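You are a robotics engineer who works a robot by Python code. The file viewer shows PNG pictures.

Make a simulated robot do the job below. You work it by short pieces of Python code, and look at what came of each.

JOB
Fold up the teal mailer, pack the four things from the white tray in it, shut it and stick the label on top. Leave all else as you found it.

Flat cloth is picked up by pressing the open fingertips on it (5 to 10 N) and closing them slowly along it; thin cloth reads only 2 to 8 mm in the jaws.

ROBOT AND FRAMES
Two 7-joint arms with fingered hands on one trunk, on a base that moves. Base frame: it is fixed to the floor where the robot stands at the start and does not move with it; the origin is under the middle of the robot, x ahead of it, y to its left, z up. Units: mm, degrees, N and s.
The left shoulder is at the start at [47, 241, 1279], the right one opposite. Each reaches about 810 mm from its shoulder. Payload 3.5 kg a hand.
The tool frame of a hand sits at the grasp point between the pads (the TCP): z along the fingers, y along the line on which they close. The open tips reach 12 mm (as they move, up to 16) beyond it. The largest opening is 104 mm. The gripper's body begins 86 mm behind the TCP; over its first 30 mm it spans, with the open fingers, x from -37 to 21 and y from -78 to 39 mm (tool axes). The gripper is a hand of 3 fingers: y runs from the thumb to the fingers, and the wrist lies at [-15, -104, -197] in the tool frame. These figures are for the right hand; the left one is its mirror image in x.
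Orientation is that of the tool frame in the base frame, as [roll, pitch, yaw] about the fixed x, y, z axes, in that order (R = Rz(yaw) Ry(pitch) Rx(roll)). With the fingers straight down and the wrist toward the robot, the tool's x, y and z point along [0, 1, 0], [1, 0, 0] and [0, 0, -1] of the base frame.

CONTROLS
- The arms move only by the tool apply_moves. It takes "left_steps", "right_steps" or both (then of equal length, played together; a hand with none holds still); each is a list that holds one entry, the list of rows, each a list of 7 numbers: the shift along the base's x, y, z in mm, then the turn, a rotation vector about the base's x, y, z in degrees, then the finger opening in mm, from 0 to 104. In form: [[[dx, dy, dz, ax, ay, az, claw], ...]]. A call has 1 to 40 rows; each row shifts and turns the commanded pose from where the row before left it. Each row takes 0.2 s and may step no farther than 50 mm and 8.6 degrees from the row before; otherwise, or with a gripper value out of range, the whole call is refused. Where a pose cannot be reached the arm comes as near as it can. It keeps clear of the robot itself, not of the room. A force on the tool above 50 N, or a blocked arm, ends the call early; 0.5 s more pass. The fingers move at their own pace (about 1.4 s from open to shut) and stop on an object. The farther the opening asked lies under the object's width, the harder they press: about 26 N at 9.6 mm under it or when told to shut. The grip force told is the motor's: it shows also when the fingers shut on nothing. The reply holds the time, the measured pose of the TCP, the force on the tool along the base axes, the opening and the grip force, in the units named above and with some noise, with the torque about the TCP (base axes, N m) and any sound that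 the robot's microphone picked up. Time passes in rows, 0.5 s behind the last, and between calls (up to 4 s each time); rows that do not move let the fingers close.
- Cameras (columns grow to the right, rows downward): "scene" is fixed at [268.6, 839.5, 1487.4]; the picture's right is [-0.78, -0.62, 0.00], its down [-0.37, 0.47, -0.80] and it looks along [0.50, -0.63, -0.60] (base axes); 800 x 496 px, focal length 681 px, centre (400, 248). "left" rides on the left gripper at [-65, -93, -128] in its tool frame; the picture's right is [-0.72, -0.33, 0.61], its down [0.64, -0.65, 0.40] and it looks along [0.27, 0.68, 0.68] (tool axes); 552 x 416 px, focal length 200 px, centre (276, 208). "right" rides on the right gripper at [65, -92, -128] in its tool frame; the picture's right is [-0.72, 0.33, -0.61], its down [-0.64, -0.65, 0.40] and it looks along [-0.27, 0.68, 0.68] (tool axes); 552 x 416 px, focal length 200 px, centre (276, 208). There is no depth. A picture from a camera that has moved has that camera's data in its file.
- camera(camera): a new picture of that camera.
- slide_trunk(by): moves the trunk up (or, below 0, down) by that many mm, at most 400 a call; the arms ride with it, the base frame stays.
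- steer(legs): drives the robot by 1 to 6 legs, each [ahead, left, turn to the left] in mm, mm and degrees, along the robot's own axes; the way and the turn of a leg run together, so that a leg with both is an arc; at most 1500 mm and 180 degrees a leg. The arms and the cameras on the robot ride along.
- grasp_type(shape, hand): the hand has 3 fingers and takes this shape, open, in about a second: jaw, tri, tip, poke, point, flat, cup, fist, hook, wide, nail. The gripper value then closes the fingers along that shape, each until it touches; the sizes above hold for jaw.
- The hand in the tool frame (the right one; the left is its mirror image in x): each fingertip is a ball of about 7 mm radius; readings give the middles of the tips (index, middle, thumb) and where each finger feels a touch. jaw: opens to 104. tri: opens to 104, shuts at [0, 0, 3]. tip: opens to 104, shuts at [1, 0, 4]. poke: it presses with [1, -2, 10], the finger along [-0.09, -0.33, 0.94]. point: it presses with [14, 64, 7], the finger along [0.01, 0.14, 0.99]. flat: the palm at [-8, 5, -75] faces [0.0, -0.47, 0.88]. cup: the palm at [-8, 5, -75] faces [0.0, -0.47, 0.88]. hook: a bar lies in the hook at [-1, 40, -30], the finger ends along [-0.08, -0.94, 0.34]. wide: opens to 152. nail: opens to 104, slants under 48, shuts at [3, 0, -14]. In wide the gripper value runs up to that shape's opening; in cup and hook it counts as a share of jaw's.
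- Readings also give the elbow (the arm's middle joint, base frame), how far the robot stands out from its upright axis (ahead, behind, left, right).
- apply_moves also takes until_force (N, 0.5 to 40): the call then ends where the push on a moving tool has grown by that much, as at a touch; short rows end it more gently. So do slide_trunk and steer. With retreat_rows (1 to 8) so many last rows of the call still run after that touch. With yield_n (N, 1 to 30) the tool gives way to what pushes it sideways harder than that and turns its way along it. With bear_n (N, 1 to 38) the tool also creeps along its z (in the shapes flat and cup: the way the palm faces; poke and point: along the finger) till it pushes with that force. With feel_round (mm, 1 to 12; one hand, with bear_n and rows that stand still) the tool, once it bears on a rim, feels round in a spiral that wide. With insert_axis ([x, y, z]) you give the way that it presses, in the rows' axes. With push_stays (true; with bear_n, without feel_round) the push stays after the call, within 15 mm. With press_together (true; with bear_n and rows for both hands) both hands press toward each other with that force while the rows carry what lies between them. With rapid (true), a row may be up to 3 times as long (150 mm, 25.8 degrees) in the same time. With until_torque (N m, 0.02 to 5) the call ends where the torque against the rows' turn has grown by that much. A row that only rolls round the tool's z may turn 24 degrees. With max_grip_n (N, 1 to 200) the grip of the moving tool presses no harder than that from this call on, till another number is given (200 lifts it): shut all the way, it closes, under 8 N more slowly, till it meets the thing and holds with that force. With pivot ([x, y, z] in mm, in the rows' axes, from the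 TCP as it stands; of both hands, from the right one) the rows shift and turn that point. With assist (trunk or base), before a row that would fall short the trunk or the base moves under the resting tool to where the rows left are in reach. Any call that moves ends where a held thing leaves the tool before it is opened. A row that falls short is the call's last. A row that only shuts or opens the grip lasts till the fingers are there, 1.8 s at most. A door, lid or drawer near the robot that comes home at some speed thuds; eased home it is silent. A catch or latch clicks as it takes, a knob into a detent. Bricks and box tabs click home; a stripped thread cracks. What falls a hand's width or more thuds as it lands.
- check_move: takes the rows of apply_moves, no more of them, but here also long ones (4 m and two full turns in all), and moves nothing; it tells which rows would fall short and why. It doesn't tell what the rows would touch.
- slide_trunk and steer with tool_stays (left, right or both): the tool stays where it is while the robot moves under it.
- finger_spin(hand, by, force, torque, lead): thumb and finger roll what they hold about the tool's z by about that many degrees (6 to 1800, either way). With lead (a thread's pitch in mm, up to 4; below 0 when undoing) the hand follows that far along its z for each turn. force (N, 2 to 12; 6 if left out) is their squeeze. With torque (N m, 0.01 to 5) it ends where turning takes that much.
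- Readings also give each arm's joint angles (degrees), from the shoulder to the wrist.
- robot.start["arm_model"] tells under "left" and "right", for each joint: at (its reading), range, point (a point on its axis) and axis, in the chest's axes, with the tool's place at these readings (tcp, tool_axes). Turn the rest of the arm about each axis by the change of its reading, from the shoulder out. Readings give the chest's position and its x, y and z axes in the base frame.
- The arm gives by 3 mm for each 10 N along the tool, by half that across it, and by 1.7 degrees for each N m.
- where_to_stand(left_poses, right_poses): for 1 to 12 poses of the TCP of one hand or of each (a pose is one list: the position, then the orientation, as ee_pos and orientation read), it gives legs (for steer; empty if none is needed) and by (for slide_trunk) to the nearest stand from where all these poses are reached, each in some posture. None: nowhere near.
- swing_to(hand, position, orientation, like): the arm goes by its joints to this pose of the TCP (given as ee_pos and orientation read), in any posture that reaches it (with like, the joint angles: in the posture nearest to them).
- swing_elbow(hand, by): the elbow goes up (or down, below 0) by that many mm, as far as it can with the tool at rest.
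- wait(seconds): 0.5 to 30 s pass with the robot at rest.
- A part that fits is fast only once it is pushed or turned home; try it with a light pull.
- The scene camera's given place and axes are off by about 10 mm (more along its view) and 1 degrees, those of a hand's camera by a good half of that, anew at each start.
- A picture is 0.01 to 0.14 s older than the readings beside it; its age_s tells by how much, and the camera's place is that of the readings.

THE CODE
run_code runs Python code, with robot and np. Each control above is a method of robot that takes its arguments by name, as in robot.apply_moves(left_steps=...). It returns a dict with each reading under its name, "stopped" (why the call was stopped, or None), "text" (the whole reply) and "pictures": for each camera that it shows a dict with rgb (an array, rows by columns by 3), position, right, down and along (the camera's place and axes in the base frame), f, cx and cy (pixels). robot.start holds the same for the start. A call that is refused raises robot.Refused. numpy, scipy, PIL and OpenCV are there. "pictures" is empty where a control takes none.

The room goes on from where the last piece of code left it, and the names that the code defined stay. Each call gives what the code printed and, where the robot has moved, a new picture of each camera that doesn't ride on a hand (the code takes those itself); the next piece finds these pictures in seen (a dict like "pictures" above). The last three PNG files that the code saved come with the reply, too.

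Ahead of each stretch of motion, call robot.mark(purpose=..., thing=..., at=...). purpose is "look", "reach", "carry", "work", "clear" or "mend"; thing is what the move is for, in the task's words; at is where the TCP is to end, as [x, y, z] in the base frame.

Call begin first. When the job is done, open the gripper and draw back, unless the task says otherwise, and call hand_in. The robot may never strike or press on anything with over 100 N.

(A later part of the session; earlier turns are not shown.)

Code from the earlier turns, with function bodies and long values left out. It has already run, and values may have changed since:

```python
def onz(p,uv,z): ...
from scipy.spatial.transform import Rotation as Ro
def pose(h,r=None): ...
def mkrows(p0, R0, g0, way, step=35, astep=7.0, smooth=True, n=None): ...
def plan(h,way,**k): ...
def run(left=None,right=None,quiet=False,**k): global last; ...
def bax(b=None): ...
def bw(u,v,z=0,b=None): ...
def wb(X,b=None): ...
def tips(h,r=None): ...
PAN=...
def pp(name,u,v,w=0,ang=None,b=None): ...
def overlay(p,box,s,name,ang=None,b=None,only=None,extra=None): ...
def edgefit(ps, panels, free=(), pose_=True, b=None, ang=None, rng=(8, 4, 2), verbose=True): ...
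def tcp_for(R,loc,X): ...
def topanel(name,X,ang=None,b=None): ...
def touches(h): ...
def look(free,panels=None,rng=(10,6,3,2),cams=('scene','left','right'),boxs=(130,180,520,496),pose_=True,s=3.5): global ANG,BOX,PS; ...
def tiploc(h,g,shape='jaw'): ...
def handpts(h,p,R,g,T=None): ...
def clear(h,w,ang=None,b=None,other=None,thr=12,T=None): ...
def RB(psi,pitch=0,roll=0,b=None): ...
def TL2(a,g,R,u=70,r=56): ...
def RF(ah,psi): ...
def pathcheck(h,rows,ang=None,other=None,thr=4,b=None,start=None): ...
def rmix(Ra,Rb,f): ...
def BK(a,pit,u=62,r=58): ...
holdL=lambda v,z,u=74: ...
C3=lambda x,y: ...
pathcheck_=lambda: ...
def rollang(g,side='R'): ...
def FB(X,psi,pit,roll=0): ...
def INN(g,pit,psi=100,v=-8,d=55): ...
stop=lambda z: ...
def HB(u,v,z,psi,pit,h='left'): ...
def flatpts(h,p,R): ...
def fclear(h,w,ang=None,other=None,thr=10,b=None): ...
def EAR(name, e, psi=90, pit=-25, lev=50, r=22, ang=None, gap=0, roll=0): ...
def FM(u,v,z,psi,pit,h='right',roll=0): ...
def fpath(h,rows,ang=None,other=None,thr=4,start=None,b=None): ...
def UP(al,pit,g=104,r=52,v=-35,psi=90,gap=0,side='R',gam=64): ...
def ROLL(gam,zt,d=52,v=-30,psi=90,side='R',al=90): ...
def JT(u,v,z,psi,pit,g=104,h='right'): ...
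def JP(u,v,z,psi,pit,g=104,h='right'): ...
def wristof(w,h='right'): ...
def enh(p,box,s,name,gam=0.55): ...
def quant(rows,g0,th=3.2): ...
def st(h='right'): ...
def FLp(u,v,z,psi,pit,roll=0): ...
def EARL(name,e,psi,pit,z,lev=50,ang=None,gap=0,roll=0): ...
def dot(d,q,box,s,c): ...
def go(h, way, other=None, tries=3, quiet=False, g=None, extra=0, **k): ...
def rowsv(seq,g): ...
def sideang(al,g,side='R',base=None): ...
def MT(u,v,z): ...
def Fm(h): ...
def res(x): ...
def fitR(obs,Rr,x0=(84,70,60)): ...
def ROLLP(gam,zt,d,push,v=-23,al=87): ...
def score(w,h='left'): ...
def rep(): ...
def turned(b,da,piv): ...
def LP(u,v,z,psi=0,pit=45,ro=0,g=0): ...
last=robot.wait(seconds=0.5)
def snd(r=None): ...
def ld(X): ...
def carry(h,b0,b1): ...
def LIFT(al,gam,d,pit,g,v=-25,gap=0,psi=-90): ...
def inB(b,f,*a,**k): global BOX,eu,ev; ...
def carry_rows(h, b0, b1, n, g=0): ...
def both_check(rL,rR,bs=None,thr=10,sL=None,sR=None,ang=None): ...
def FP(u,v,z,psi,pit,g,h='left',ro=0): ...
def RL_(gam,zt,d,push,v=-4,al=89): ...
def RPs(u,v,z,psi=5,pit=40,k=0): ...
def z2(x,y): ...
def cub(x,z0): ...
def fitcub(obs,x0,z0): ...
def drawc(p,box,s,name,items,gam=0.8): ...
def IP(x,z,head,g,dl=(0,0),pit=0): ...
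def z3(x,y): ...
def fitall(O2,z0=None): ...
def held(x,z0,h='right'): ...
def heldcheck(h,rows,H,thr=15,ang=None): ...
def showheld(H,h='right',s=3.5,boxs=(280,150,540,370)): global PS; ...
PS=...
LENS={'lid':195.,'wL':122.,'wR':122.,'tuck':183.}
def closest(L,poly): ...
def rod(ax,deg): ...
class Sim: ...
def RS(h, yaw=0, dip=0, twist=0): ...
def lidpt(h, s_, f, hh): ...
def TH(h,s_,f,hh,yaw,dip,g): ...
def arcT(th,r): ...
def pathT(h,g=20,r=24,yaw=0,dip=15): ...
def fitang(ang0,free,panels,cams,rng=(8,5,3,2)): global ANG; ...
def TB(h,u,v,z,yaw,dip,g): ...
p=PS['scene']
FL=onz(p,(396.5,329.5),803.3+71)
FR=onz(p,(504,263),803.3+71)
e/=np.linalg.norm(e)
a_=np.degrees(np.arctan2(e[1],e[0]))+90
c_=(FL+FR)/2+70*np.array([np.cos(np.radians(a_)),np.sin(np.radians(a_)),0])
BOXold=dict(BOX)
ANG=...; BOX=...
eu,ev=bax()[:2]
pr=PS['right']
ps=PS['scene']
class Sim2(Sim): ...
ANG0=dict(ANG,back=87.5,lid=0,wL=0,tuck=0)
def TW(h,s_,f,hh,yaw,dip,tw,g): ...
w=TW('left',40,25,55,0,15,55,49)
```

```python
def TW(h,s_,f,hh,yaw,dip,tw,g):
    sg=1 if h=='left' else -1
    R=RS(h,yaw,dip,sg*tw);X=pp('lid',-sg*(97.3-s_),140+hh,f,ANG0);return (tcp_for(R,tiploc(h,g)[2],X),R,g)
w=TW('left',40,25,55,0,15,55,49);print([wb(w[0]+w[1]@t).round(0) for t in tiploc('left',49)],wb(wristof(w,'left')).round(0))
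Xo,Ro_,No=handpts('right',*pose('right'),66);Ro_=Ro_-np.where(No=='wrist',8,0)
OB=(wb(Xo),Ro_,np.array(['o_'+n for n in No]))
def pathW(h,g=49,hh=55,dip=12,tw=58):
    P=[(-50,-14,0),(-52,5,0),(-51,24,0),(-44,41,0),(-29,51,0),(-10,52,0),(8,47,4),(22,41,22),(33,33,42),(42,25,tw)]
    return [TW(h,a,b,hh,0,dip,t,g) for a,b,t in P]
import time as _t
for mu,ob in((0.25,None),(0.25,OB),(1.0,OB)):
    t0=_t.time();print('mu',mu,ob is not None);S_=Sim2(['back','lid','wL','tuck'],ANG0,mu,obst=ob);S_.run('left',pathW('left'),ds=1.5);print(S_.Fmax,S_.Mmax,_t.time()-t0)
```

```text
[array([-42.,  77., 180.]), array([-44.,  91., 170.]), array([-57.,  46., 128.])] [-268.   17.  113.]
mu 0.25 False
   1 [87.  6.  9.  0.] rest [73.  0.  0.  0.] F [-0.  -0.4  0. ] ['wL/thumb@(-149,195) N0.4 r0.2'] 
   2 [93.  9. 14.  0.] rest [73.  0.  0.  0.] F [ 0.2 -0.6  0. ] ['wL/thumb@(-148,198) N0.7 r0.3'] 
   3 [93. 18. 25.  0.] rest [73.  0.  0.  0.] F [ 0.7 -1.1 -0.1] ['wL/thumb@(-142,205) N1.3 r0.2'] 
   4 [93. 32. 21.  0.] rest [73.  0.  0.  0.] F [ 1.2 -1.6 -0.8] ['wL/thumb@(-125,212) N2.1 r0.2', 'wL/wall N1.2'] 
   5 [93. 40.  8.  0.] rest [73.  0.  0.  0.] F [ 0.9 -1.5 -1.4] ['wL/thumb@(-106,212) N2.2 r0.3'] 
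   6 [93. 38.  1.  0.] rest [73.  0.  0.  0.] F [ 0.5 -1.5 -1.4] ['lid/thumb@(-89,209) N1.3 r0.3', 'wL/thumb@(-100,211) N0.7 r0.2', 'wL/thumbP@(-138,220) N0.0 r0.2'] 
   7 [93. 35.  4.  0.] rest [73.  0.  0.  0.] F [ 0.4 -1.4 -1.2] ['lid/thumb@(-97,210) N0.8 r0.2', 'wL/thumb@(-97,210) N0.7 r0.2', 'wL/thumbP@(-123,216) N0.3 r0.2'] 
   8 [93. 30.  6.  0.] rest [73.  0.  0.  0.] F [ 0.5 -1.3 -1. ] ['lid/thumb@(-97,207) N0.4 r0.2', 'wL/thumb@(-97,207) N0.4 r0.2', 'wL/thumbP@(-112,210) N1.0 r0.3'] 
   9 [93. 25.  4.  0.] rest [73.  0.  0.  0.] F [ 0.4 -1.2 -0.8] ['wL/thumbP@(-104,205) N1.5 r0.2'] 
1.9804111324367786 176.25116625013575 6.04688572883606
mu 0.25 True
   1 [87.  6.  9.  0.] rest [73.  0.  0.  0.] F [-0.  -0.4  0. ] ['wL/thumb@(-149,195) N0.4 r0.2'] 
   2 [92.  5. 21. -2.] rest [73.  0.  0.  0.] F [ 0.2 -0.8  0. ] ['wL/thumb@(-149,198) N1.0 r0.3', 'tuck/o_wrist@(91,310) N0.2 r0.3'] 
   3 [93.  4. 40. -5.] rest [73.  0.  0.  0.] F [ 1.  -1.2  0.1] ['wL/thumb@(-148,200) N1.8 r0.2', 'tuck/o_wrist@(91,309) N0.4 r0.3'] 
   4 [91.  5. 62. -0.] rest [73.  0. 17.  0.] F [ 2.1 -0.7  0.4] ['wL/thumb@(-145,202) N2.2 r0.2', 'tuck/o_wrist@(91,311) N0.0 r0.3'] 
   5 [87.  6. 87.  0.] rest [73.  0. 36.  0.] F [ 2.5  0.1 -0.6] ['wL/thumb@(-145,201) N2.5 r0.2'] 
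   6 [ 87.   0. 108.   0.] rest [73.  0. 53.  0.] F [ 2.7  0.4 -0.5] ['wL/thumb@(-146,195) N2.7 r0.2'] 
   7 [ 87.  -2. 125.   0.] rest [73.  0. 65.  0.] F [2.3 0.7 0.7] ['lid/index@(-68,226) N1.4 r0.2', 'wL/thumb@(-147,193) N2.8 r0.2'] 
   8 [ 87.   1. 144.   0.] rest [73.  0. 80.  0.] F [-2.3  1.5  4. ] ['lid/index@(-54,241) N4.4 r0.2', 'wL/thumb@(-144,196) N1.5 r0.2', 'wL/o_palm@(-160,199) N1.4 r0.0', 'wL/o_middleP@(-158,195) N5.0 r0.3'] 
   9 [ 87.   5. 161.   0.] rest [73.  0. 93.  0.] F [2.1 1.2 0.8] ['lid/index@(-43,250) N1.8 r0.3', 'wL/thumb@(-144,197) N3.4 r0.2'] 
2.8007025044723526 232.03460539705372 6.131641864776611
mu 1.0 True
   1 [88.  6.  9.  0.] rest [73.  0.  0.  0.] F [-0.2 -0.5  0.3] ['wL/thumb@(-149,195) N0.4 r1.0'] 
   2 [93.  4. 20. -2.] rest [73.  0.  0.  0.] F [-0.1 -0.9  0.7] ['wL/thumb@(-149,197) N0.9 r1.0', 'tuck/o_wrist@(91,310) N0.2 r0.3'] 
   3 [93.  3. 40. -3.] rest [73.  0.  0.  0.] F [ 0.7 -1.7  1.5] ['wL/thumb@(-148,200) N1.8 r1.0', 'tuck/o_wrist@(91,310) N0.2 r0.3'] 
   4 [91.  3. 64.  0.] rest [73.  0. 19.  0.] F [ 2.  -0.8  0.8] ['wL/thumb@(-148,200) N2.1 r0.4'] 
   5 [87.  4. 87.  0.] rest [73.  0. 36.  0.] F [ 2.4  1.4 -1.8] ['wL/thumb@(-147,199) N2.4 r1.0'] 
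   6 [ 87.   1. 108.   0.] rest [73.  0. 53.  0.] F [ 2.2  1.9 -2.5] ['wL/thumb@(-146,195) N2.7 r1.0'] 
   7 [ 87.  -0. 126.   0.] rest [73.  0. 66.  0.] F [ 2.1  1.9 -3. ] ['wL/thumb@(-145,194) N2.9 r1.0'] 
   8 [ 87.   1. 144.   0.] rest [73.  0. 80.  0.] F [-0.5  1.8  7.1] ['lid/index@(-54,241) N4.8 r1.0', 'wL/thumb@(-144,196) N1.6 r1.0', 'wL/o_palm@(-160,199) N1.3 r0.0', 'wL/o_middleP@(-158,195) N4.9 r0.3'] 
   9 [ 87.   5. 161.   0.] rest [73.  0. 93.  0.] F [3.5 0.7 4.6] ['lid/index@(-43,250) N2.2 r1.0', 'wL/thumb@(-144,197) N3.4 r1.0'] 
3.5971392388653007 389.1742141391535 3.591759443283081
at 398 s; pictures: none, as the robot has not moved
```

```python
def obst(h,w,shr=8):
    Xo,Ro_,No=handpts(h,*w);return (wb(Xo),Ro_-np.where(No=='wrist',shr,0),np.array(['o_'+n for n in No]))
for (u_,v_,ps_) in ((6,4,90),(6,6,94)):
    for mu,shr in((0.25,8),(0.25,14)):
        print(u_,v_,ps_,mu,shr);S_=Sim2(['back','lid','wL','tuck'],ANG0,mu,obst=obst('right',(bw(u_,v_,43),RB(ps_,0.5),66),shr));S_.run('left',pathW('left'),ds=2);print(S_.Fmax,S_.Mmax)
```

```text
6 4 90 0.25 8
   1 [87.  6.  9.  0.] rest [73.  0.  0.  0.] F [-0.  -0.4  0. ] ['wL/thumb@(-149,195) N0.4 r0.2'] 
   2 [91.  4. 23. -2.] rest [73.  0.  0.  0.] F [ 0.1 -0.8 -0. ] ['wL/thumb@(-149,197) N1.0 r0.3', 'tuck/o_wrist@(91,300) N0.3 r0.3'] 
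   3 [93.  2. 41. -4.] rest [73.  0.  1.  0.] F [ 0.8 -1.1  0. ] ['wL/thumb@(-149,199) N1.8 r0.2', 'tuck/o_wrist@(91,294) N0.5 r0.3'] 
   4 [90.  5. 64. -0.] rest [73.  0. 18.  0.] F [ 2.  -0.7  0.4] ['wL/thumb@(-147,201) N2.1 r0.3', 'tuck/o_wrist@(91,301) N0.0 r0.3'] 
   5 [87.  5. 87.  0.] rest [73.  0. 36.  0.] F [ 2.5  0.2 -0.6] ['wL/thumb@(-146,200) N2.5 r0.2'] 
   6 [ 87.  -0. 108.   0.] rest [73.  0. 52.  0.] F [ 2.6  0.5 -0.6] ['wL/thumb@(-146,195) N2.7 r0.2'] 
   7 [ 87.  -2. 125.   0.] rest [73.  0. 65.  0.] F [2.3 0.7 0.7] ['lid/index@(-68,226) N1.4 r0.2', 'wL/thumb@(-147,193) N2.8 r0.2'] 
   8 [ 87.   1. 144.   0.] rest [73.  0. 80.  0.] F [1.9 1.1 1. ] ['lid/index@(-54,241) N1.8 r0.2', 'wL/thumb@(-144,196) N3.2 r0.2'] 
   9 [ 87.   5. 161.   0.] rest [73.  0. 93.  0.] F [2.1 1.2 0.9] ['lid/index@(-43,250) N1.8 r0.2', 'wL/thumb@(-144,197) N3.4 r0.3'] 
2.6850726083111898 247.74511687322095
6 4 90 0.25 14
   1 [87.  6.  9.  0.] rest [73.  0.  0.  0.] F [-0.  -0.4  0. ] ['wL/thumb@(-149,195) N0.4 r0.2'] 
   2 [92.  6. 20. -2.] rest [73.  0.  0.  0.] F [ 0.1 -0.7  0. ] ['wL/thumb@(-149,198) N0.9 r0.2', 'tuck/o_wrist@(91,297) N0.2 r0.3'] 
   3 [93.  4. 39. -4.] rest [73.  0.  0.  0.] F [ 0.8 -1.2  0.1] ['wL/thumb@(-148,200) N1.8 r0.2', 'tuck/o_wrist@(91,296) N0.5 r0.3'] 
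   4 [91.  6. 62. -0.] rest [73.  0. 17.  0.] F [ 2.1 -0.7  0.4] ['wL/thumb@(-144,202) N2.3 r0.2', 'tuck/o_wrist@(91,302) N0.1 r0.3'] 
   5 [87.  7. 87.  0.] rest [73.  0. 36.  0.] F [ 2.6  0.1 -0.6] ['wL/thumb@(-144,201) N2.6 r0.2'] 
   6 [ 87.   0. 108.   0.] rest [73.  0. 53.  0.] F [ 2.7  0.4 -0.5] ['wL/thumb@(-146,195) N2.7 r0.3'] 
   7 [ 87.  -2. 125.   0.] rest [73.  0. 65.  0.] F [2.3 0.7 0.7] ['lid/index@(-68,226) N1.4 r0.2', 'wL/thumb@(-147,193) N2.8 r0.2'] 
   8 [ 87.   1. 144.   0.] rest [73.  0. 80.  0.] F [1.9 1.1 1. ] ['lid/index@(-54,241) N1.8 r0.3', 'wL/thumb@(-144,196) N3.2 r0.2'] 
   9 [ 87.   5. 161.   0.] rest [73.  0. 93.  0.] F [2.1 1.2 0.9] ['lid/index@(-43,250) N1.8 r0.2', 'wL/thumb@(-144,197) N3.4 r0.2'] 
2.735260678570589 240.1589773473786
6 6 94 0.25 8
   1 [87.  5. 10. -0.] rest [73.  0.  0.  0.] F [-0.  -0.4  0.1] ['wL/thumb@(-149,195) N0.5 r0.3', 'tuck/o_wrist@(91,304) N0.0 r0.0'] 
   2 [90.  2. 27. -3.] rest [73.  0.  0.  0.] F [ 0.2 -0.8 -0.1] ['wL/thumb@(-150,197) N1.2 r0.2', 'tuck/o_wrist@(91,298) N0.4 r0.3'] 
   3 [92.  0. 45. -5.] rest [73.  0.  4.  0.] F [ 0.8 -1.  -0.1] ['wL/thumb@(-151,198) N1.8 r0.2', 'tuck/o_wrist@(91,292) N0.6 r0.3'] err5
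   4 [89.  3. 66. -0.] rest [73.  0. 20.  0.] F [ 1.9 -0.7  0.5] ['wL/thumb@(-151,199) N2.0 r0.3', 'tuck/o_wrist@(91,304) N0.0 r0.3'] 
   5 [87.  3. 87.  0.] rest [73.  0. 36.  0.] F [ 2.3  0.2 -0.5] ['wL/thumb@(-148,197) N2.3 r0.2'] 
   6 [ 87.  -2. 108.   0.] rest [73.  0. 52.  0.] F [ 2.5  0.6 -0.7] ['wL/thumb@(-147,194) N2.6 r0.2'] 
   7 [ 87.  -2. 125.   0.] rest [73.  0. 65.  0.] F [2.3 0.7 0.7] ['lid/index@(-68,226) N1.4 r0.2', 'wL/thumb@(-147,193) N2.8 r0.3'] 
   8 [ 87.   1. 144.   0.] rest [73.  0. 80.  0.] F [1.9 1.1 1. ] ['lid/index@(-54,241) N1.8 r0.2', 'wL/thumb@(-144,196) N3.2 r0.2'] 
   9 [ 87.   5. 161.   0.] rest [73.  0. 93.  0.] F [2.1 1.2 0.9] ['lid/index@(-43,250) N1.8 r0.3', 'wL/thumb@(-144,197) N3.4 r0.2'] 
2.6251970648950564 252.28342898868968
6 6 94 0.25 14
   1 [87.  6.  9.  0.] rest [73.  0.  0.  0.] F [-0.  -0.4  0. ] ['wL/thumb@(-149,195) N0.4 r0.2'] 
   2 [91.  4. 24. -3.] rest [73.  0.  0.  0.] F [ 0.1 -0.8 -0. ] ['wL/thumb@(-150,197) N1.1 r0.2', 'tuck/o_wrist@(91,299) N0.3 r0.3'] 
   3 [93.  1. 42. -4.] rest [73.  0.  2.  0.] F [ 0.8 -1.1  0. ] ['wL/thumb@(-150,199) N1.8 r0.3', 'tuck/o_wrist@(91,294) N0.5 r0.3'] 
   4 [90.  4. 64. -0.] rest [73.  0. 19.  0.] F [ 2.  -0.7  0.4] ['wL/thumb@(-148,200) N2.1 r0.2', 'tuck/o_wrist@(91,300) N0.0 r0.3'] 
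   5 [87.  4. 87.  0.] rest [73.  0. 36.  0.] F [ 2.4  0.2 -0.5] ['wL/thumb@(-147,199) N2.4 r0.2'] 
   6 [ 87.  -1. 108.   0.] rest [73.  0. 52.  0.] F [ 2.6  0.5 -0.6] ['wL/thumb@(-147,194) N2.7 r0.2'] 
   7 [ 87.  -2. 125.   0.] rest [73.  0. 65.  0.] F [2.3 0.7 0.7] ['lid/index@(-68,226) N1.4 r0.2', 'wL/thumb@(-147,193) N2.8 r0.2'] 
   8 [ 87.   1. 144.   0.] rest [73.  0. 80.  0.] F [1.9 1.1 1. ] ['lid/index@(-54,241) N1.8 r0.2', 'wL/thumb@(-144,196) N3.2 r0.2'] 
   9 [ 87.   5. 161.   0.] rest [73.  0. 93.  0.] F [2.1 1.2 0.9] ['lid/index@(-43,250) N1.8 r0.2', 'wL/thumb@(-144,197) N3.4 r0.2'] 
2.6633293225404135 250.59213250765407
at 398 s; pictures: none, as the robot has not moved
```

```python
WL=pathW('left')
pl,Rl=pose('left')
wayL=[(pl+10*ev-10*eu,Rl,20),(WL[0][0]+6*ev+25*eu,WL[0][1],36),(WL[0][0]+2*ev,WL[0][1],49)]
rL=quant(plan('left',wayL,n=6),20);rL[-1][6]=49.
pathcheck('left',rL,ang=ANG0,thr=5);print([round(r[6]) for r in rL])
pr_,Rr=pose('right')
d=bw(6,4,0)-pr_;d[2]=0
rv=Ro.from_matrix(RB(90,0.5)@Rr.T).as_rotvec(degrees=True);print(d,rv)
rR=[[0,0,5.5,0,0,0,48.],[0]*6+[48.]]+[[*map(float,d/4),0,0,float(rv[2]/4),48.]]*4
full=rL+mkrows(WL[0][0]+2*ev,WL[0][1],49,WL[1:],step=12,astep=7)
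print(len(full),robot.check_move(left_steps=[full])['text'],robot.check_move(right_steps=[rR])['text'])
for w in WL: print(wb(w[0]).round(0),clear('left',w,dict(ANG0,wL=-179),other=(bw(6,4,43),RB(90,0.5),66),thr=12))
```

```text
row 1 lid/thumb:5 wL/thumb:-3+thumbP:-4
  row 2 wL/thumb:1+thumbP:0
  row 3 wL/thumb:5+thumbP:4
  row 4 wL/thumbP:5
  row 6 wL/thumb:4
[20, 25, 30, 35, 41, 49]
[ -8.52011828 -17.93656937   0.        ] [-0.2719463   0.16188074  7.94163487]
24 every row is in reach
left fingertips at the last pose, as now bent (base frame): [[804.0, 256.0, 973.0], [818.0, 256.0, 964.0], [790.0, 266.0, 939.0]] every row is in reach
right fingertips at the last pose, as now bent (base frame): [[735.0, 252.0, 840.0], [753.0, 251.0, 840.0], [731.0, 173.0, 841.0]]
[-150.  116.  127.] 
[-152.   97.  127.] 
[-151.   78.  128.] 
[-144.   61.  129.] 
[-129.   51.  129.] 
[-110.   50.  129.] lid/index:4+middle:6 wL/index:4+middle:6
[-91.  55. 131.] lid/index:4+middle:6 wL/index:4+middle:6
[-75.  59. 140.] lid/index:3+middle:11 wL/index:3+middle:10
[-62.  61. 149.] lid/index:-2+indexP:3+middle:9 wL/index:-3+indexP:3+middle:9 tuck/index:8+indexP:6
[-52.  63. 154.] lid/index:-7+indexP:-5+middle:6+middleP:9 wL/index:1+indexP:-2+middle:5+middleP:9 tuck/index:-5+indexP:-7+middleP:11
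at 398 s; pictures: scene
```

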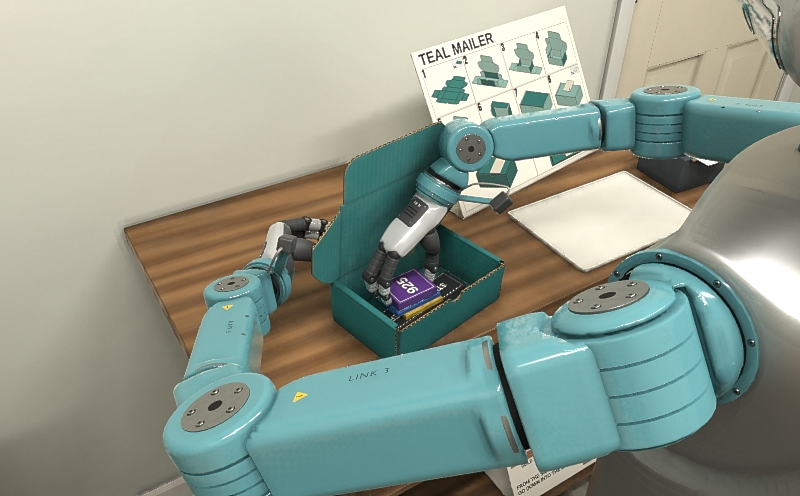

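```python
robot.mark(purpose='mend',thing='left wing of the lid: new thumb place, stack re-centred',at=[float(v) for v in WL[0][0]])
run(left=rL,right=rR,quiet=True);rep();st('left');st('right');print(wb(pose('right')[0]))
if not last['stopped']:
    run(right=[[0]*6+[48.]]*4,quiet=True,bear_n=18,push_stays=True);rep();st('right');print(wb(pose('right')[0]))
ANG=dict(ANG0)
look(['lid','wL','back'],panels=['front','back','oR','oL','lid','wR','wL','tuck'],rng=(6,4,3,2));eu,ev=bax()[:2]
overlay(PS['left'],(150,60,552,416),3,'l.png');overlay(PS['scene'],(220,90,520,380),4.2,'a.png');enh(PS['right'],(120,100,400,410),3.5,'r.png',0.6)
```

```text
['time_s: 399.4']
[array([-142.4,  148.4,  132. ]), array([-145.4,  147.2,  114.8]), array([-144.4,   84.3,  126. ])] None grip 0.0 [[-5.8, 31.9, 3.9], [11.7, 30.7, 4.6], [0.5, -32.2, 3.4]] F [ 0.2 -0.7 -0.2]
[array([-32.7,  -0.3,  40.3]), array([-33.2,  17.4,  39. ]), array([46.3,  5.8, 39.9])] [[5.9, 35.2, 3.9], [-10.7, 35.1, 4.8], [0.6, -35.1, 2.8]] grip 18.1 [[6.2, 39.2, 3.5], [-11.5, 39.6, 4.9], [0.4, -39.9, 3.1]] F [-1.8  0.7  5.4]
[ 6.47621524  6.0106963  43.4       ]
['time_s: 400.4']
[array([-34.2,  -0.9,  40.5]), array([-34.7,  16.8,  39.3]), array([44.9,  5.1, 39.4])] [[6.0, 35.1, 4.4], [-9.8, 35.8, 6.8], [0.4, -35.9, 2.6]] grip 17.5 [[6.2, 39.2, 3.5], [-11.5, 39.6, 4.9], [0.4, -39.9, 3.1]] F [ 0.2 -1.2 17. ]
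[ 5.05029053  5.39690585 43.3       ]
edgefit [733.5 223.5 803.3] -7.93 {'lid': np.float64(0.5), 'wL': np.float64(33.1), 'back': np.float64(91.8)} n [253, 176, 87] med 0.96
at 400 s; pictures: scene, l.png, a.png, r.png
```

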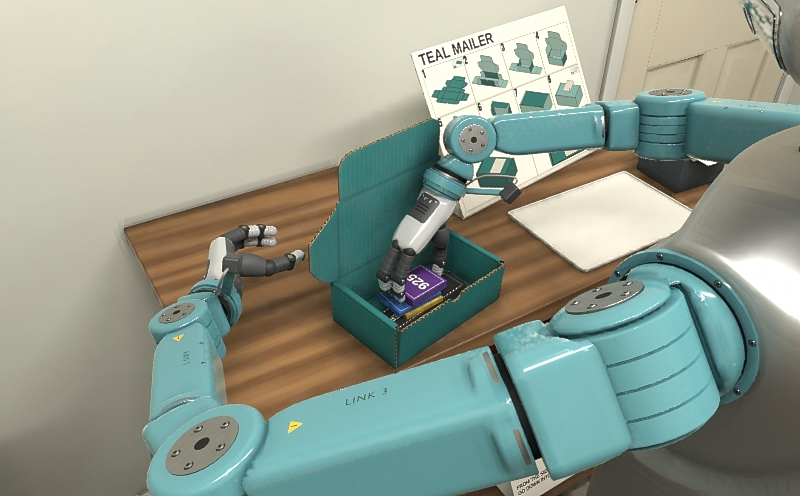

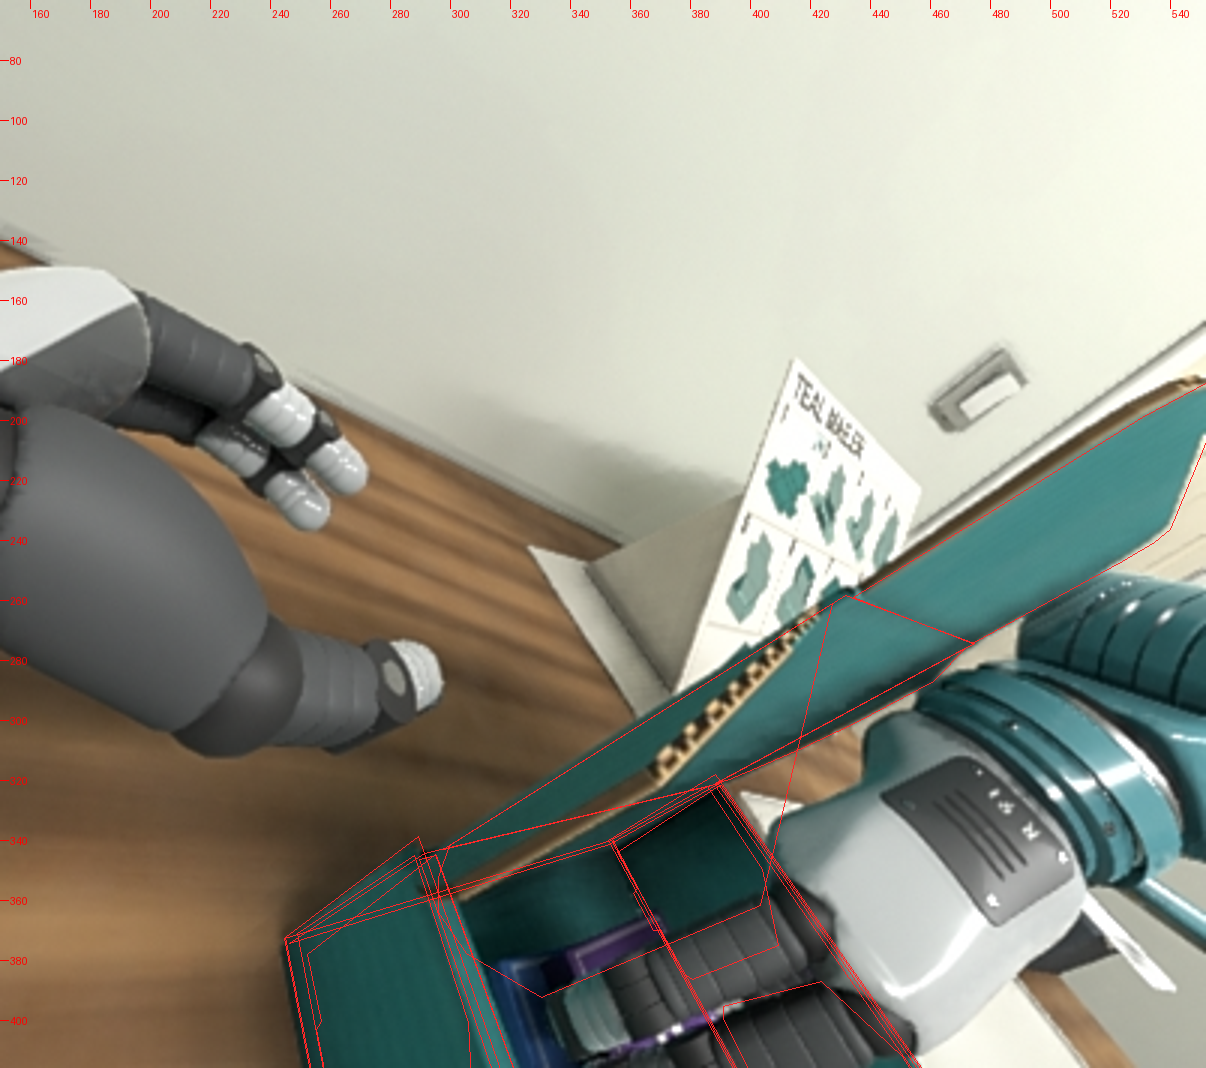

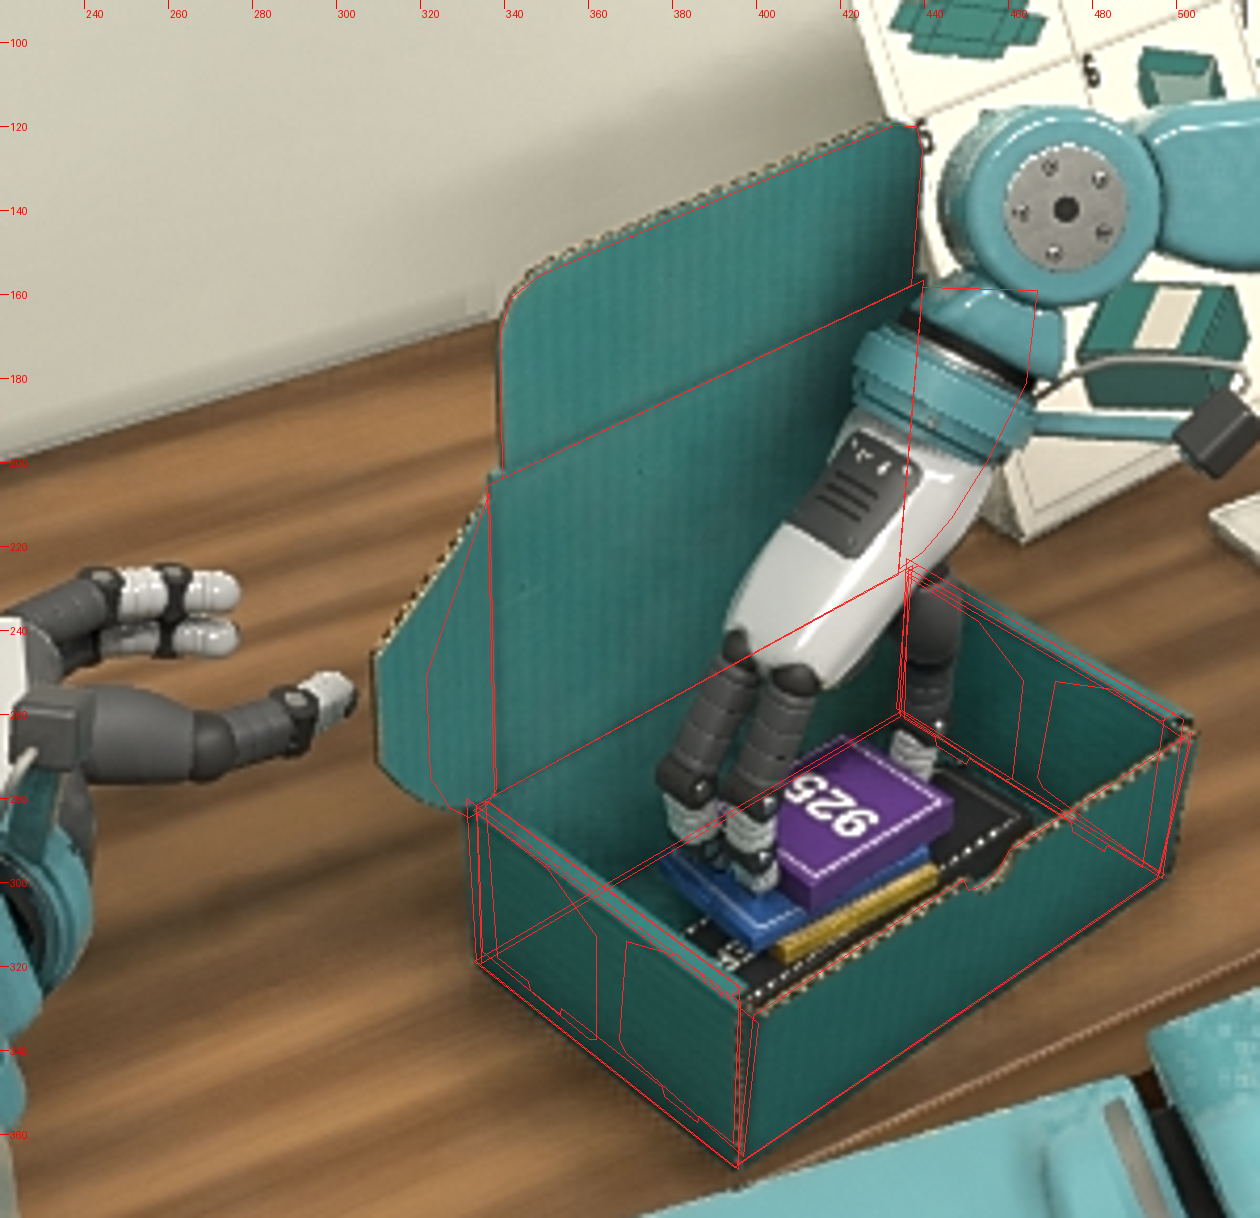

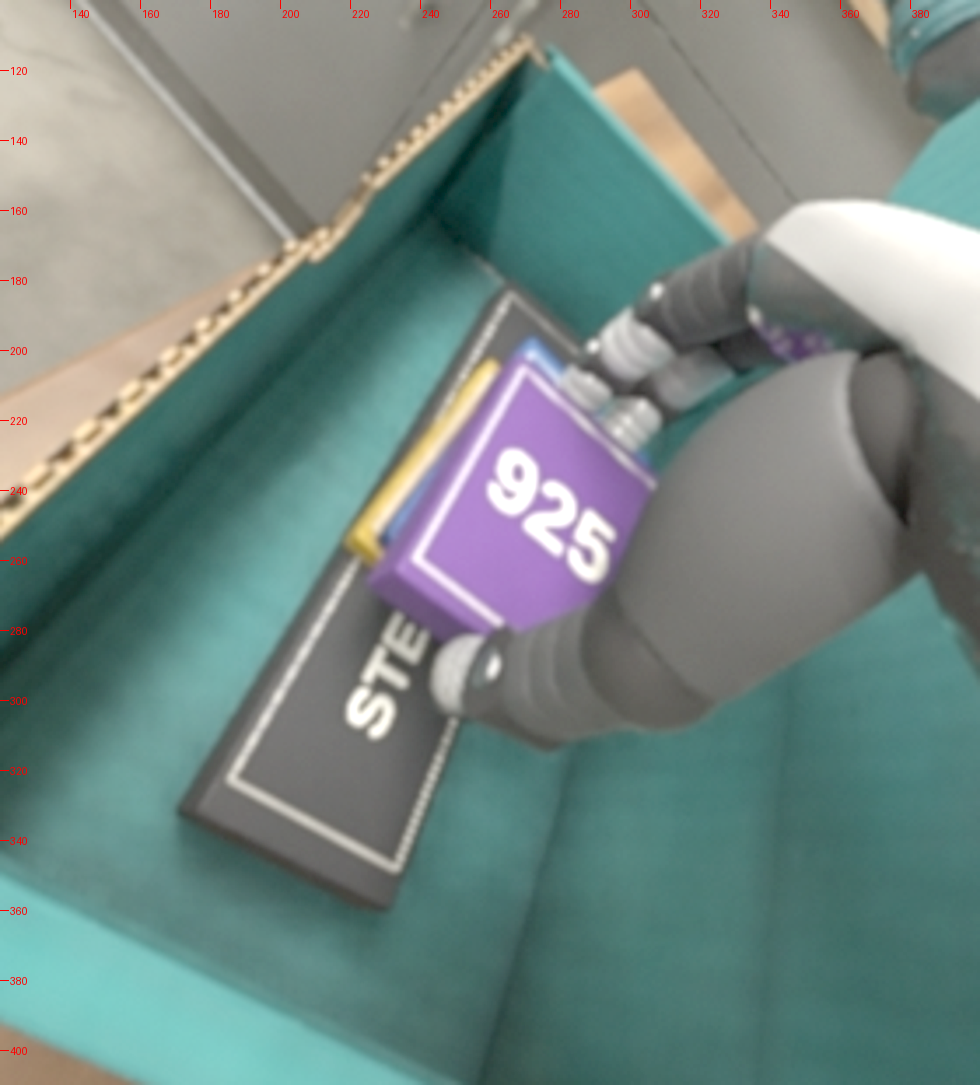

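```python
fitang(dict(wL=17,lid=0.5,back=91.8),['back','lid','wL','tuck'],['lid','wL','wR','tuck'],('scene','left'),rng=(4,3,2))
A1=dict(ANG);ANG0=dict(ANG,back=89.5,lid=1.5,wL=0,tuck=0)
def pathW(h,g=49,hh=55,dip=12,tw=58):
    P=[(-50,-14,0),(-53,8,0),(-51,26,0),(-43,42,0),(-28,51,0),(-10,52,0),(8,47,4),(22,41,22),(33,33,42),(42,25,tw)]
    return [TW(h,a,b,hh,0,dip,t,g) for a,b,t in P]
WL=pathW('left');WL[0]=(*pose('left'),49)
for mu,shr,lim in((0.25,8,(91.5,92.6)),(0.25,16,(91.5,92.6)),(0.25,16,(87.5,92.6))):
    print(mu,shr,lim);S_=Sim2(['back','lid','wL','tuck'],A1,mu,lim=lim,obst=obst('right',(*pose('right'),66),shr));S_.run('left',WL,ds=2);print(S_.Fmax,S_.Mmax)
```

```text
edgefit [733.5 223.5 803.3] -7.93 {'back': np.float64(91.9), 'lid': np.float64(0.5), 'wL': np.float64(16.1), 'tuck': np.float64(-0.2)} n [82, 140] med 0.49
0.25 8 (91.5, 92.6)
   1 [91.  0. 16. -0.] rest [73.  0. 16. -0.] F [0. 0. 0.] [] 
   2 [91.  4. 30. -1.] rest [73.  0. 16. -0.] F [ 0.1 -0.5 -0. ] ['wL/thumb@(-152,197) N0.6 r0.2', 'tuck/o_wrist@(91,296) N0.1 r0.3'] 
   3 [92.  4. 48. -3.] rest [73.  0. 16. -0.] F [ 0.7 -0.8 -0.1] ['wL/thumb@(-153,198) N1.3 r0.3', 'tuck/o_wrist@(91,295) N0.3 r0.3'] 
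   4 [91.  4. 67. -0.] rest [73.  0. 21. -0.] F [ 2.1 -0.4  0.2] ['wL/thumb@(-150,198) N2.0 r0.2'] 
   5 [91.  2. 87. -0.] rest [73.  0. 36. -0.] F [ 2.5  0.3 -0.4] ['wL/thumb@(-146,197) N2.4 r0.3'] 
   6 [ 91.  -2. 109.  -0.] rest [73.  0. 53. -0.] F [ 2.6  0.7 -0.7] ['wL/thumb@(-145,194) N2.7 r0.2'] 
   7 [ 91.  -6. 125.  -0.] rest [73.  0. 65. -0.] F [2.3 0.9 0.7] ['lid/index@(-68,223) N1.2 r0.2', 'wL/thumb@(-147,191) N2.8 r0.2'] 
   8 [ 91.  -2. 144.  -0.] rest [73.  0. 80. -0.] F [1.9 1.2 1. ] ['lid/index@(-54,239) N1.6 r0.2', 'wL/thumb@(-144,194) N3.2 r0.2'] 
   9 [ 91.   1. 161.  -0.] rest [73.  0. 93. -0.] F [2.  1.3 0.9] ['lid/index@(-43,249) N1.7 r0.3', 'wL/thumb@(-144,196) N3.4 r0.2'] 
2.782532742924787 183.9312052110002
0.25 16 (91.5, 92.6)
   1 [91.  0. 16. -0.] rest [73.  0. 16. -0.] F [0. 0. 0.] [] 
   2 [91.  7. 28. -0.] rest [73.  0. 16. -0.] F [ 0.2 -0.5  0. ] ['wL/thumb@(-151,198) N0.5 r0.2'] 
   3 [93.  6. 45. -2.] rest [73.  0. 16. -0.] F [ 0.7 -0.9  0.1] ['wL/thumb@(-150,199) N1.3 r0.2', 'tuck/o_wrist@(91,297) N0.2 r0.3'] 
   4 [91.  7. 65. -0.] rest [73.  0. 20. -0.] F [ 2.1 -0.5  0.1] ['wL/thumb@(-148,201) N2.1 r0.2'] 
   5 [91.  4. 87. -0.] rest [73.  0. 36. -0.] F [ 2.6  0.3 -0.5] ['wL/thumb@(-144,199) N2.5 r0.2'] 
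   6 [ 91.  -1. 109.  -0.] rest [73.  0. 53. -0.] F [ 2.8  0.6 -0.6] ['wL/thumb@(-144,194) N2.8 r0.2'] 
   7 [ 91.  -6. 125.  -0.] rest [73.  0. 65. -0.] F [2.3 0.9 0.7] ['lid/index@(-68,223) N1.2 r0.2', 'wL/thumb@(-147,191) N2.8 r0.2'] 
   8 [ 91.  -2. 144.  -0.] rest [73.  0. 80. -0.] F [1.9 1.2 1. ] ['lid/index@(-54,239) N1.6 r0.2', 'wL/thumb@(-144,194) N3.2 r0.2'] 
   9 [ 91.   1. 161.  -0.] rest [73.  0. 93. -0.] F [2.  1.3 0.9] ['lid/index@(-43,249) N1.7 r0.2', 'wL/thumb@(-144,196) N3.4 r0.3'] 
2.8319757006093598 183.93120521138223
0.25 16 (87.5, 92.6)
   1 [87.  4. 21. -0.] rest [73.  0. 16. -0.] F [ 0.  -0.2  0. ] ['wL/thumb@(-151,195) N0.2 r0.3'] 
   2 [90.  8. 31. -0.] rest [73.  0. 16. -0.] F [ 0.3 -0.6  0.1] ['wL/thumb@(-152,198) N0.6 r0.3'] 
   3 [93.  6. 45. -2.] rest [73.  0. 16. -0.] F [ 0.7 -0.8  0.1] ['wL/thumb@(-150,199) N1.3 r0.2', 'tuck/o_wrist@(91,297) N0.2 r0.3'] 
   4 [91.  7. 66. -0.] rest [73.  0. 20. -0.] F [ 2.  -0.7  0.2] ['wL/thumb@(-148,201) N2.1 r0.2'] 
   5 [87.  9. 87. -0.] rest [73.  0. 36. -0.] F [ 2.3  0.  -0.6] ['wL/thumb@(-148,200) N2.3 r0.2'] 
   6 [ 87.   2. 107.  -0.] rest [73.  0. 52. -0.] F [ 2.5  0.4 -0.5] ['wL/thumb@(-150,194) N2.5 r0.2'] 
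   7 [ 87.   2. 124.  -0.] rest [73.  0. 64. -0.] F [2.2 0.4 0.7] ['lid/index@(-68,222) N1.5 r0.2', 'wL/thumb@(-149,194) N2.7 r0.2'] 
   8 [ 87.   5. 141.  -0.] rest [73.  0. 78. -0.] F [1.9 0.8 1. ] ['lid/index@(-54,239) N1.9 r0.2', 'wL/thumb@(-145,196) N3.1 r0.2'] 
   9 [ 87.   8. 158.  -0.] rest [73.  0. 91. -0.] F [2.  0.9 1. ] ['lid/index@(-43,249) N1.9 r0.2', 'wL/thumb@(-146,197) N3.3 r0.3'] 
2.4896815141938 165.7546755901767
at 400 s; pictures: none, as the robot has not moved
```

```python
robot.mark(purpose='work',thing='fold the left wing of the lid',at=[float(v) for v in WL[-1][0]])
rL=mkrows(*WL[0],WL[1:5],step=13);print(len(rL))
run(left=rL,quiet=True);rep();st('left');st('right')
look(None)
fitang(dict(wL=85,lid=4,back=91.5),['lid','wL'],['lid','wL','wR','tuck'],('scene','left'),rng=(10,6,3,2))
overlay(PS['left'],(150,60,552,416),3,'l.png');overlay(PS['scene'],(220,90,520,380),4.2,'a.png');overlay(PS['right'],(200,0,552,300),3,'r.png')
```

```text
7
['time_s: 402.2']
[array([-122.2,   78.1,  131.4]), array([-125.1,   77. ,  114.2]), array([-123.9,   14.1,  125.2])] [None, None, [-4.2, -34.9, 11.8]] grip 0.1 [[-5.8, 31.9, 3.9], [11.7, 30.7, 4.6], [0.5, -32.2, 3.4]] F [-1.2  1.3 -0.3]
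[array([-34.4,  -1.4,  40.5]), array([-34.8,  16.3,  39.3]), array([44.7,  4. , 39.4])] [[6.4, 34.2, 4.8], [-10.4, 35.6, 7.7], [-0.5, -36.2, 3.3]] grip 17.7 [[6.2, 39.2, 3.5], [-11.5, 39.6, 4.9], [0.4, -39.9, 3.1]] F [ 0.1 -0.2 17.1]
edgefit [733.5 223.5 803.3] -7.93 {'lid': np.float64(2.1), 'wL': np.float64(68.1)} n [100, 112] med 0.49
at 402 s; pictures: scene, l.png, a.png, r.png
```

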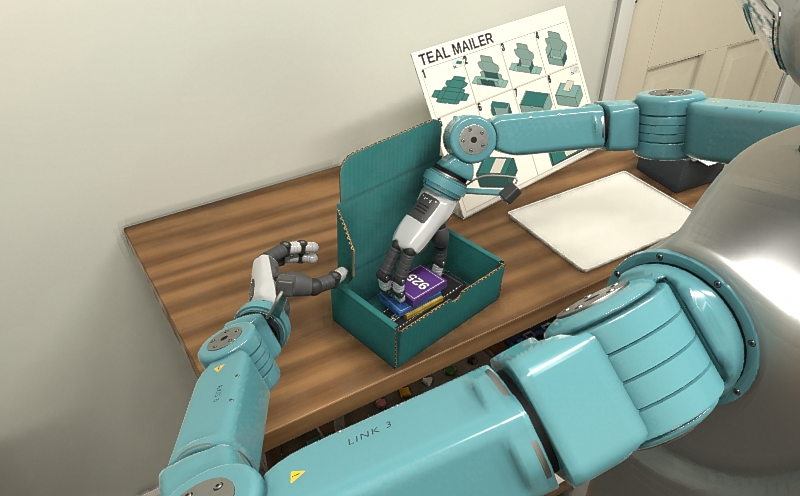

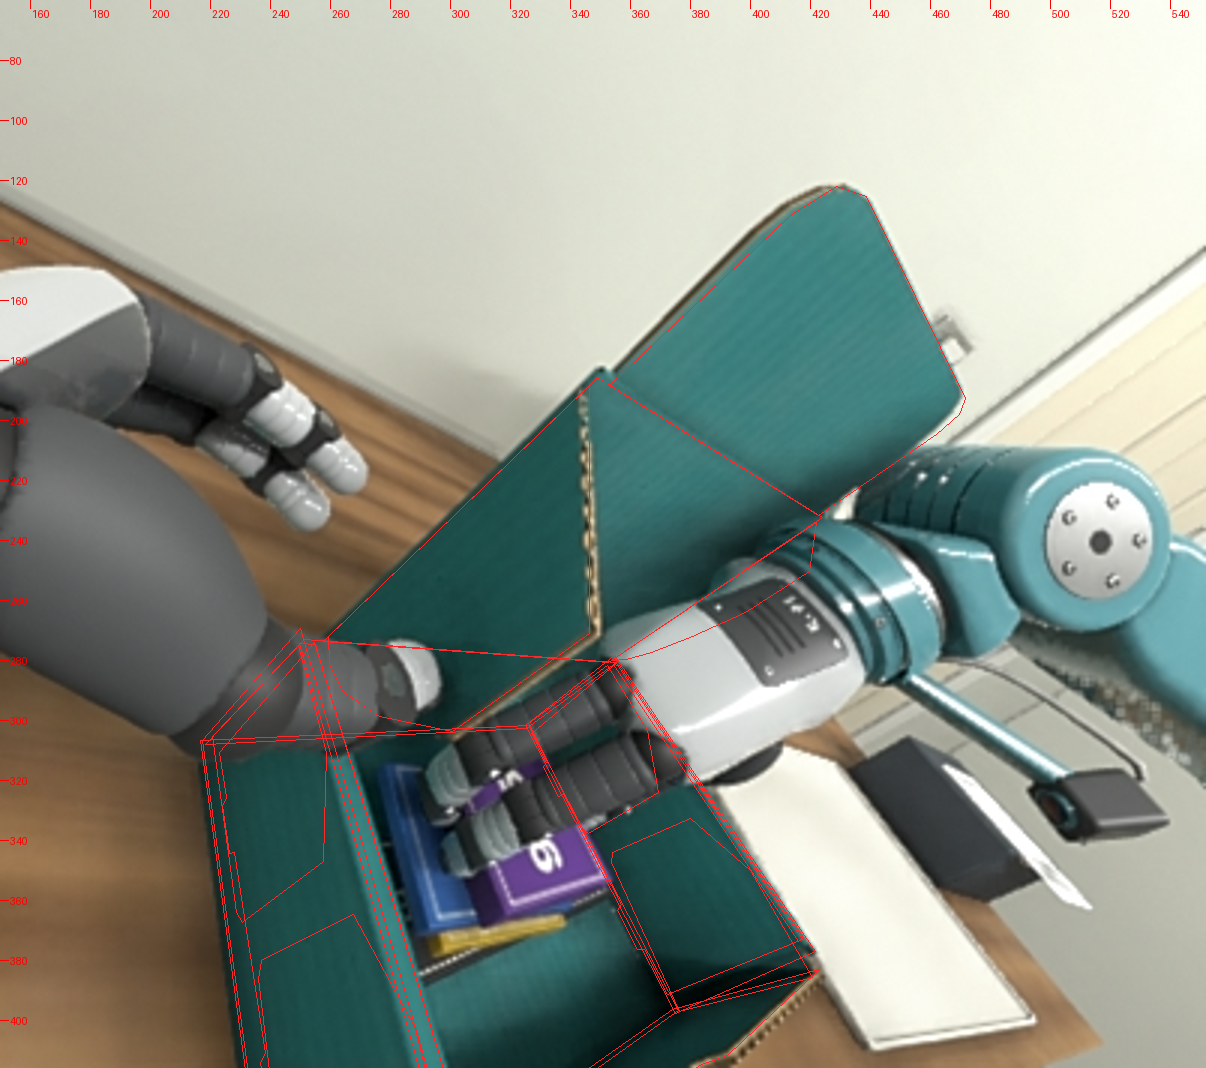

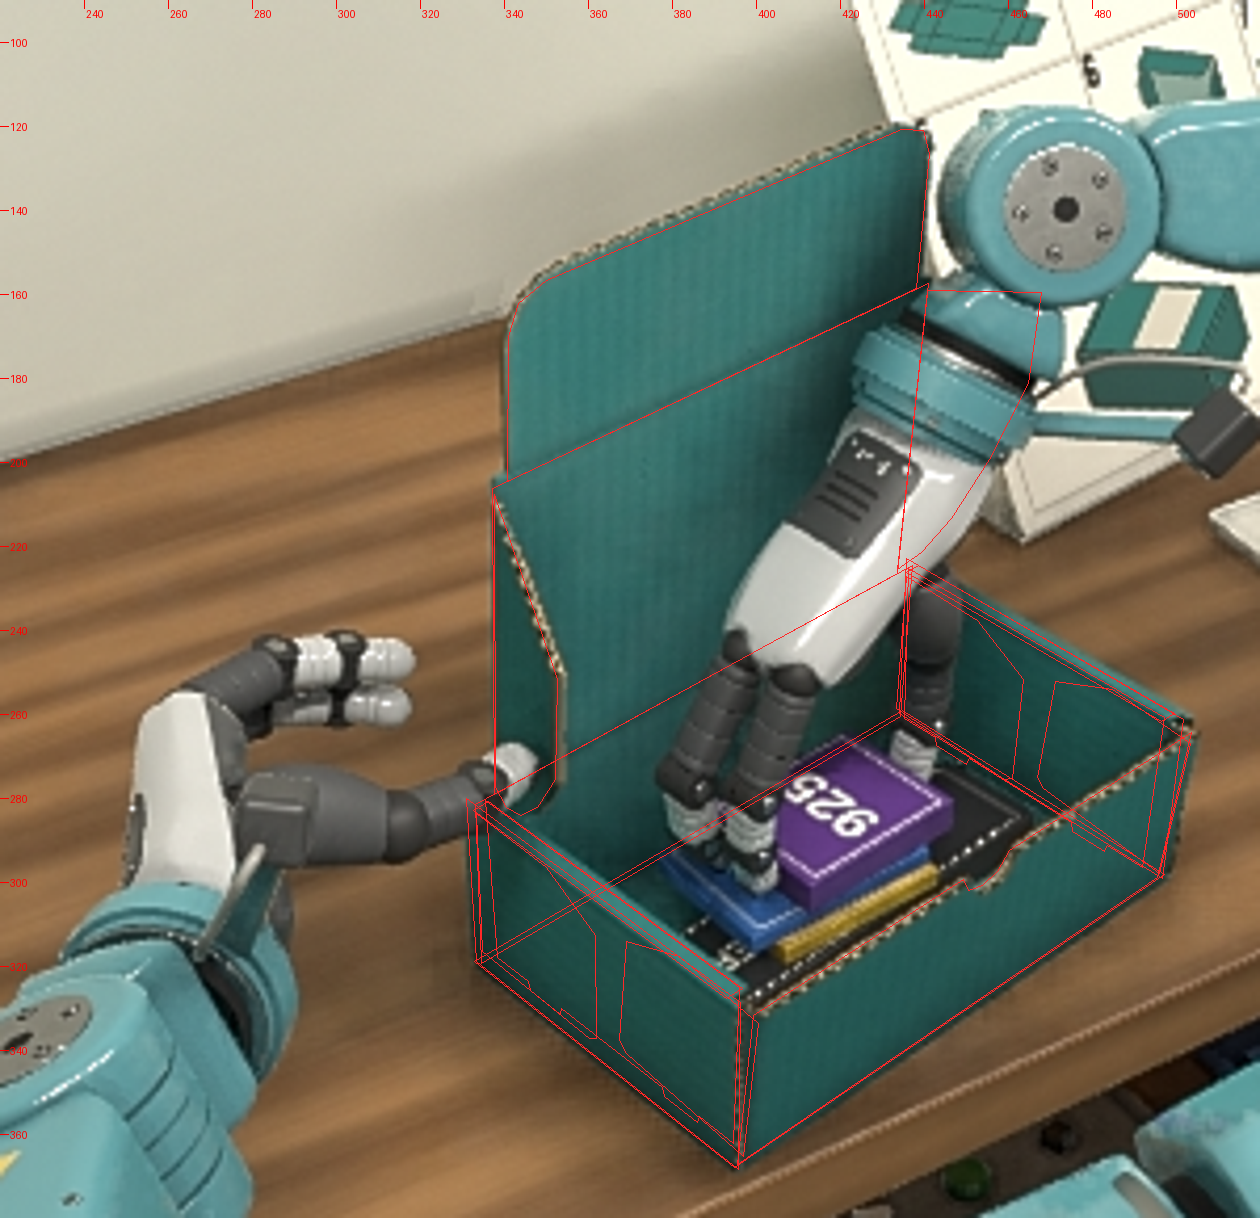

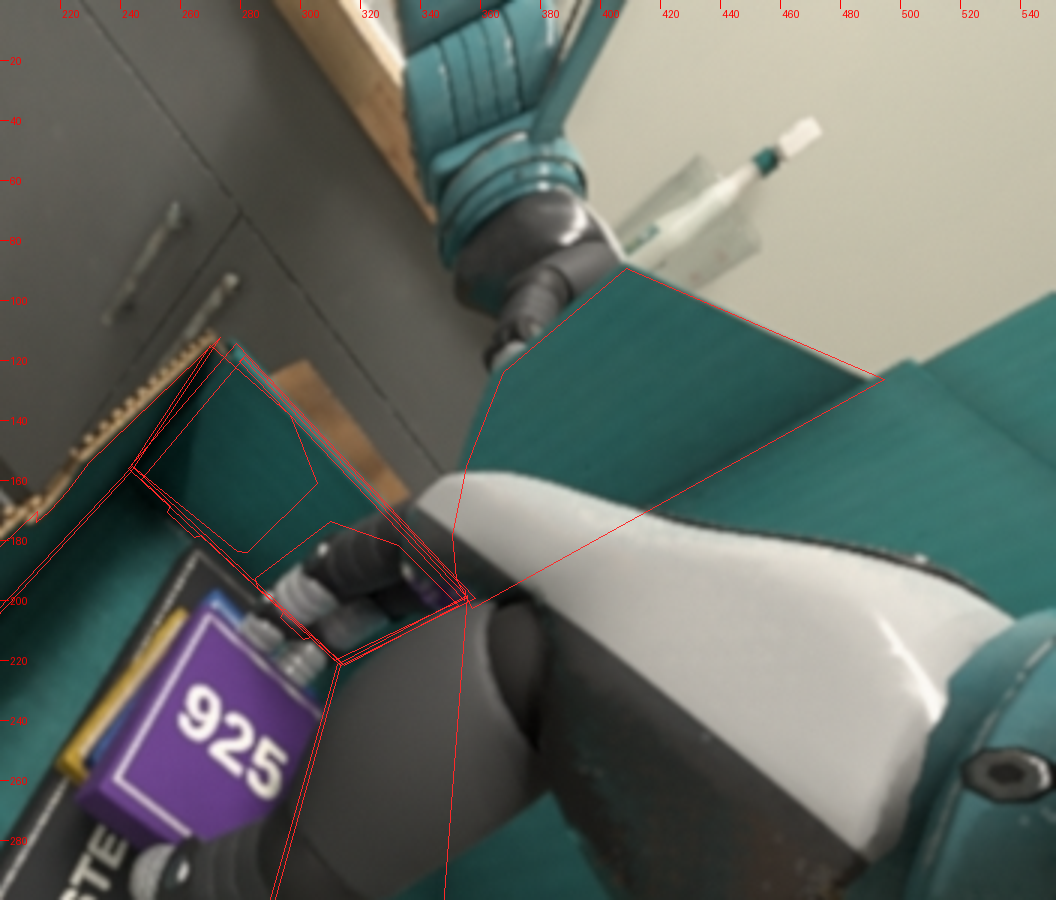

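```python
rL=mkrows(*WL[4],WL[5:9],step=12,astep=7);print(len(rL))
run(left=rL,quiet=True);rep();st('left');st('right')
look(None)
fitang(dict(wL=140,lid=0,back=91),['lid'],['lid','wR','tuck'],('scene','left'),rng=(10,6,3,2))
def wingfromthumb(h,k):
    t=touches(h)[2];T=tips(h)[2];best=[]
    for w_ in np.arange(60,181,0.5):
        L=topanel(k,T[None],dict(ANG,**{k:w_}))[0];best.append((abs(L[2]+2.5+7),w_,L.round(0)))
    return min([b for b in best if abs(b[2][0])>97],key=lambda b:b[0])
print(wingfromthumb('left','wL'));ANG['wL']=wingfromthumb('left','wL')[1]
overlay(PS['left'],(100,20,552,416),2.7,'l.png');overlay(PS['scene'],(220,90,520,380),4.2,'a.png');overlay(PS['right'],(200,0,552,300),3,'r.png')
```

```text
9
['time_s: 404.4']
[array([-52.2,  76.1, 169.6]), array([-54.3,  86.9, 155.9]), array([-62.6,  32.8, 123. ])] [None, None, [3.3, -27.1, 5.2]] grip 0.0 [[-5.8, 31.9, 3.9], [11.7, 30.7, 4.6], [0.5, -32.2, 3.4]] F [-0.2 -0.9 -0.3]
[array([-34.3,  -1.4,  40.4]), array([-34.7,  16.3,  39.2]), array([44.8,  4. , 39.3])] [[7.1, 34.7, 5.3], [-9.7, 35.8, 7.0], [-0.2, -35.6, 2.9]] grip 18.0 [[6.2, 39.2, 3.5], [-11.5, 39.6, 4.9], [0.4, -39.9, 3.1]] F [-0.2 -0.3 16.9]
edgefit [733.5 223.5 803.3] -7.93 {'lid': np.float64(-1.9)} n [67, 59] med 0.63
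(np.float64(0.11082308009786423), np.float64(145.5), array([-145.,  191.,   -9.]))
at 404 s; pictures: scene, l.png, a.png, r.png
```

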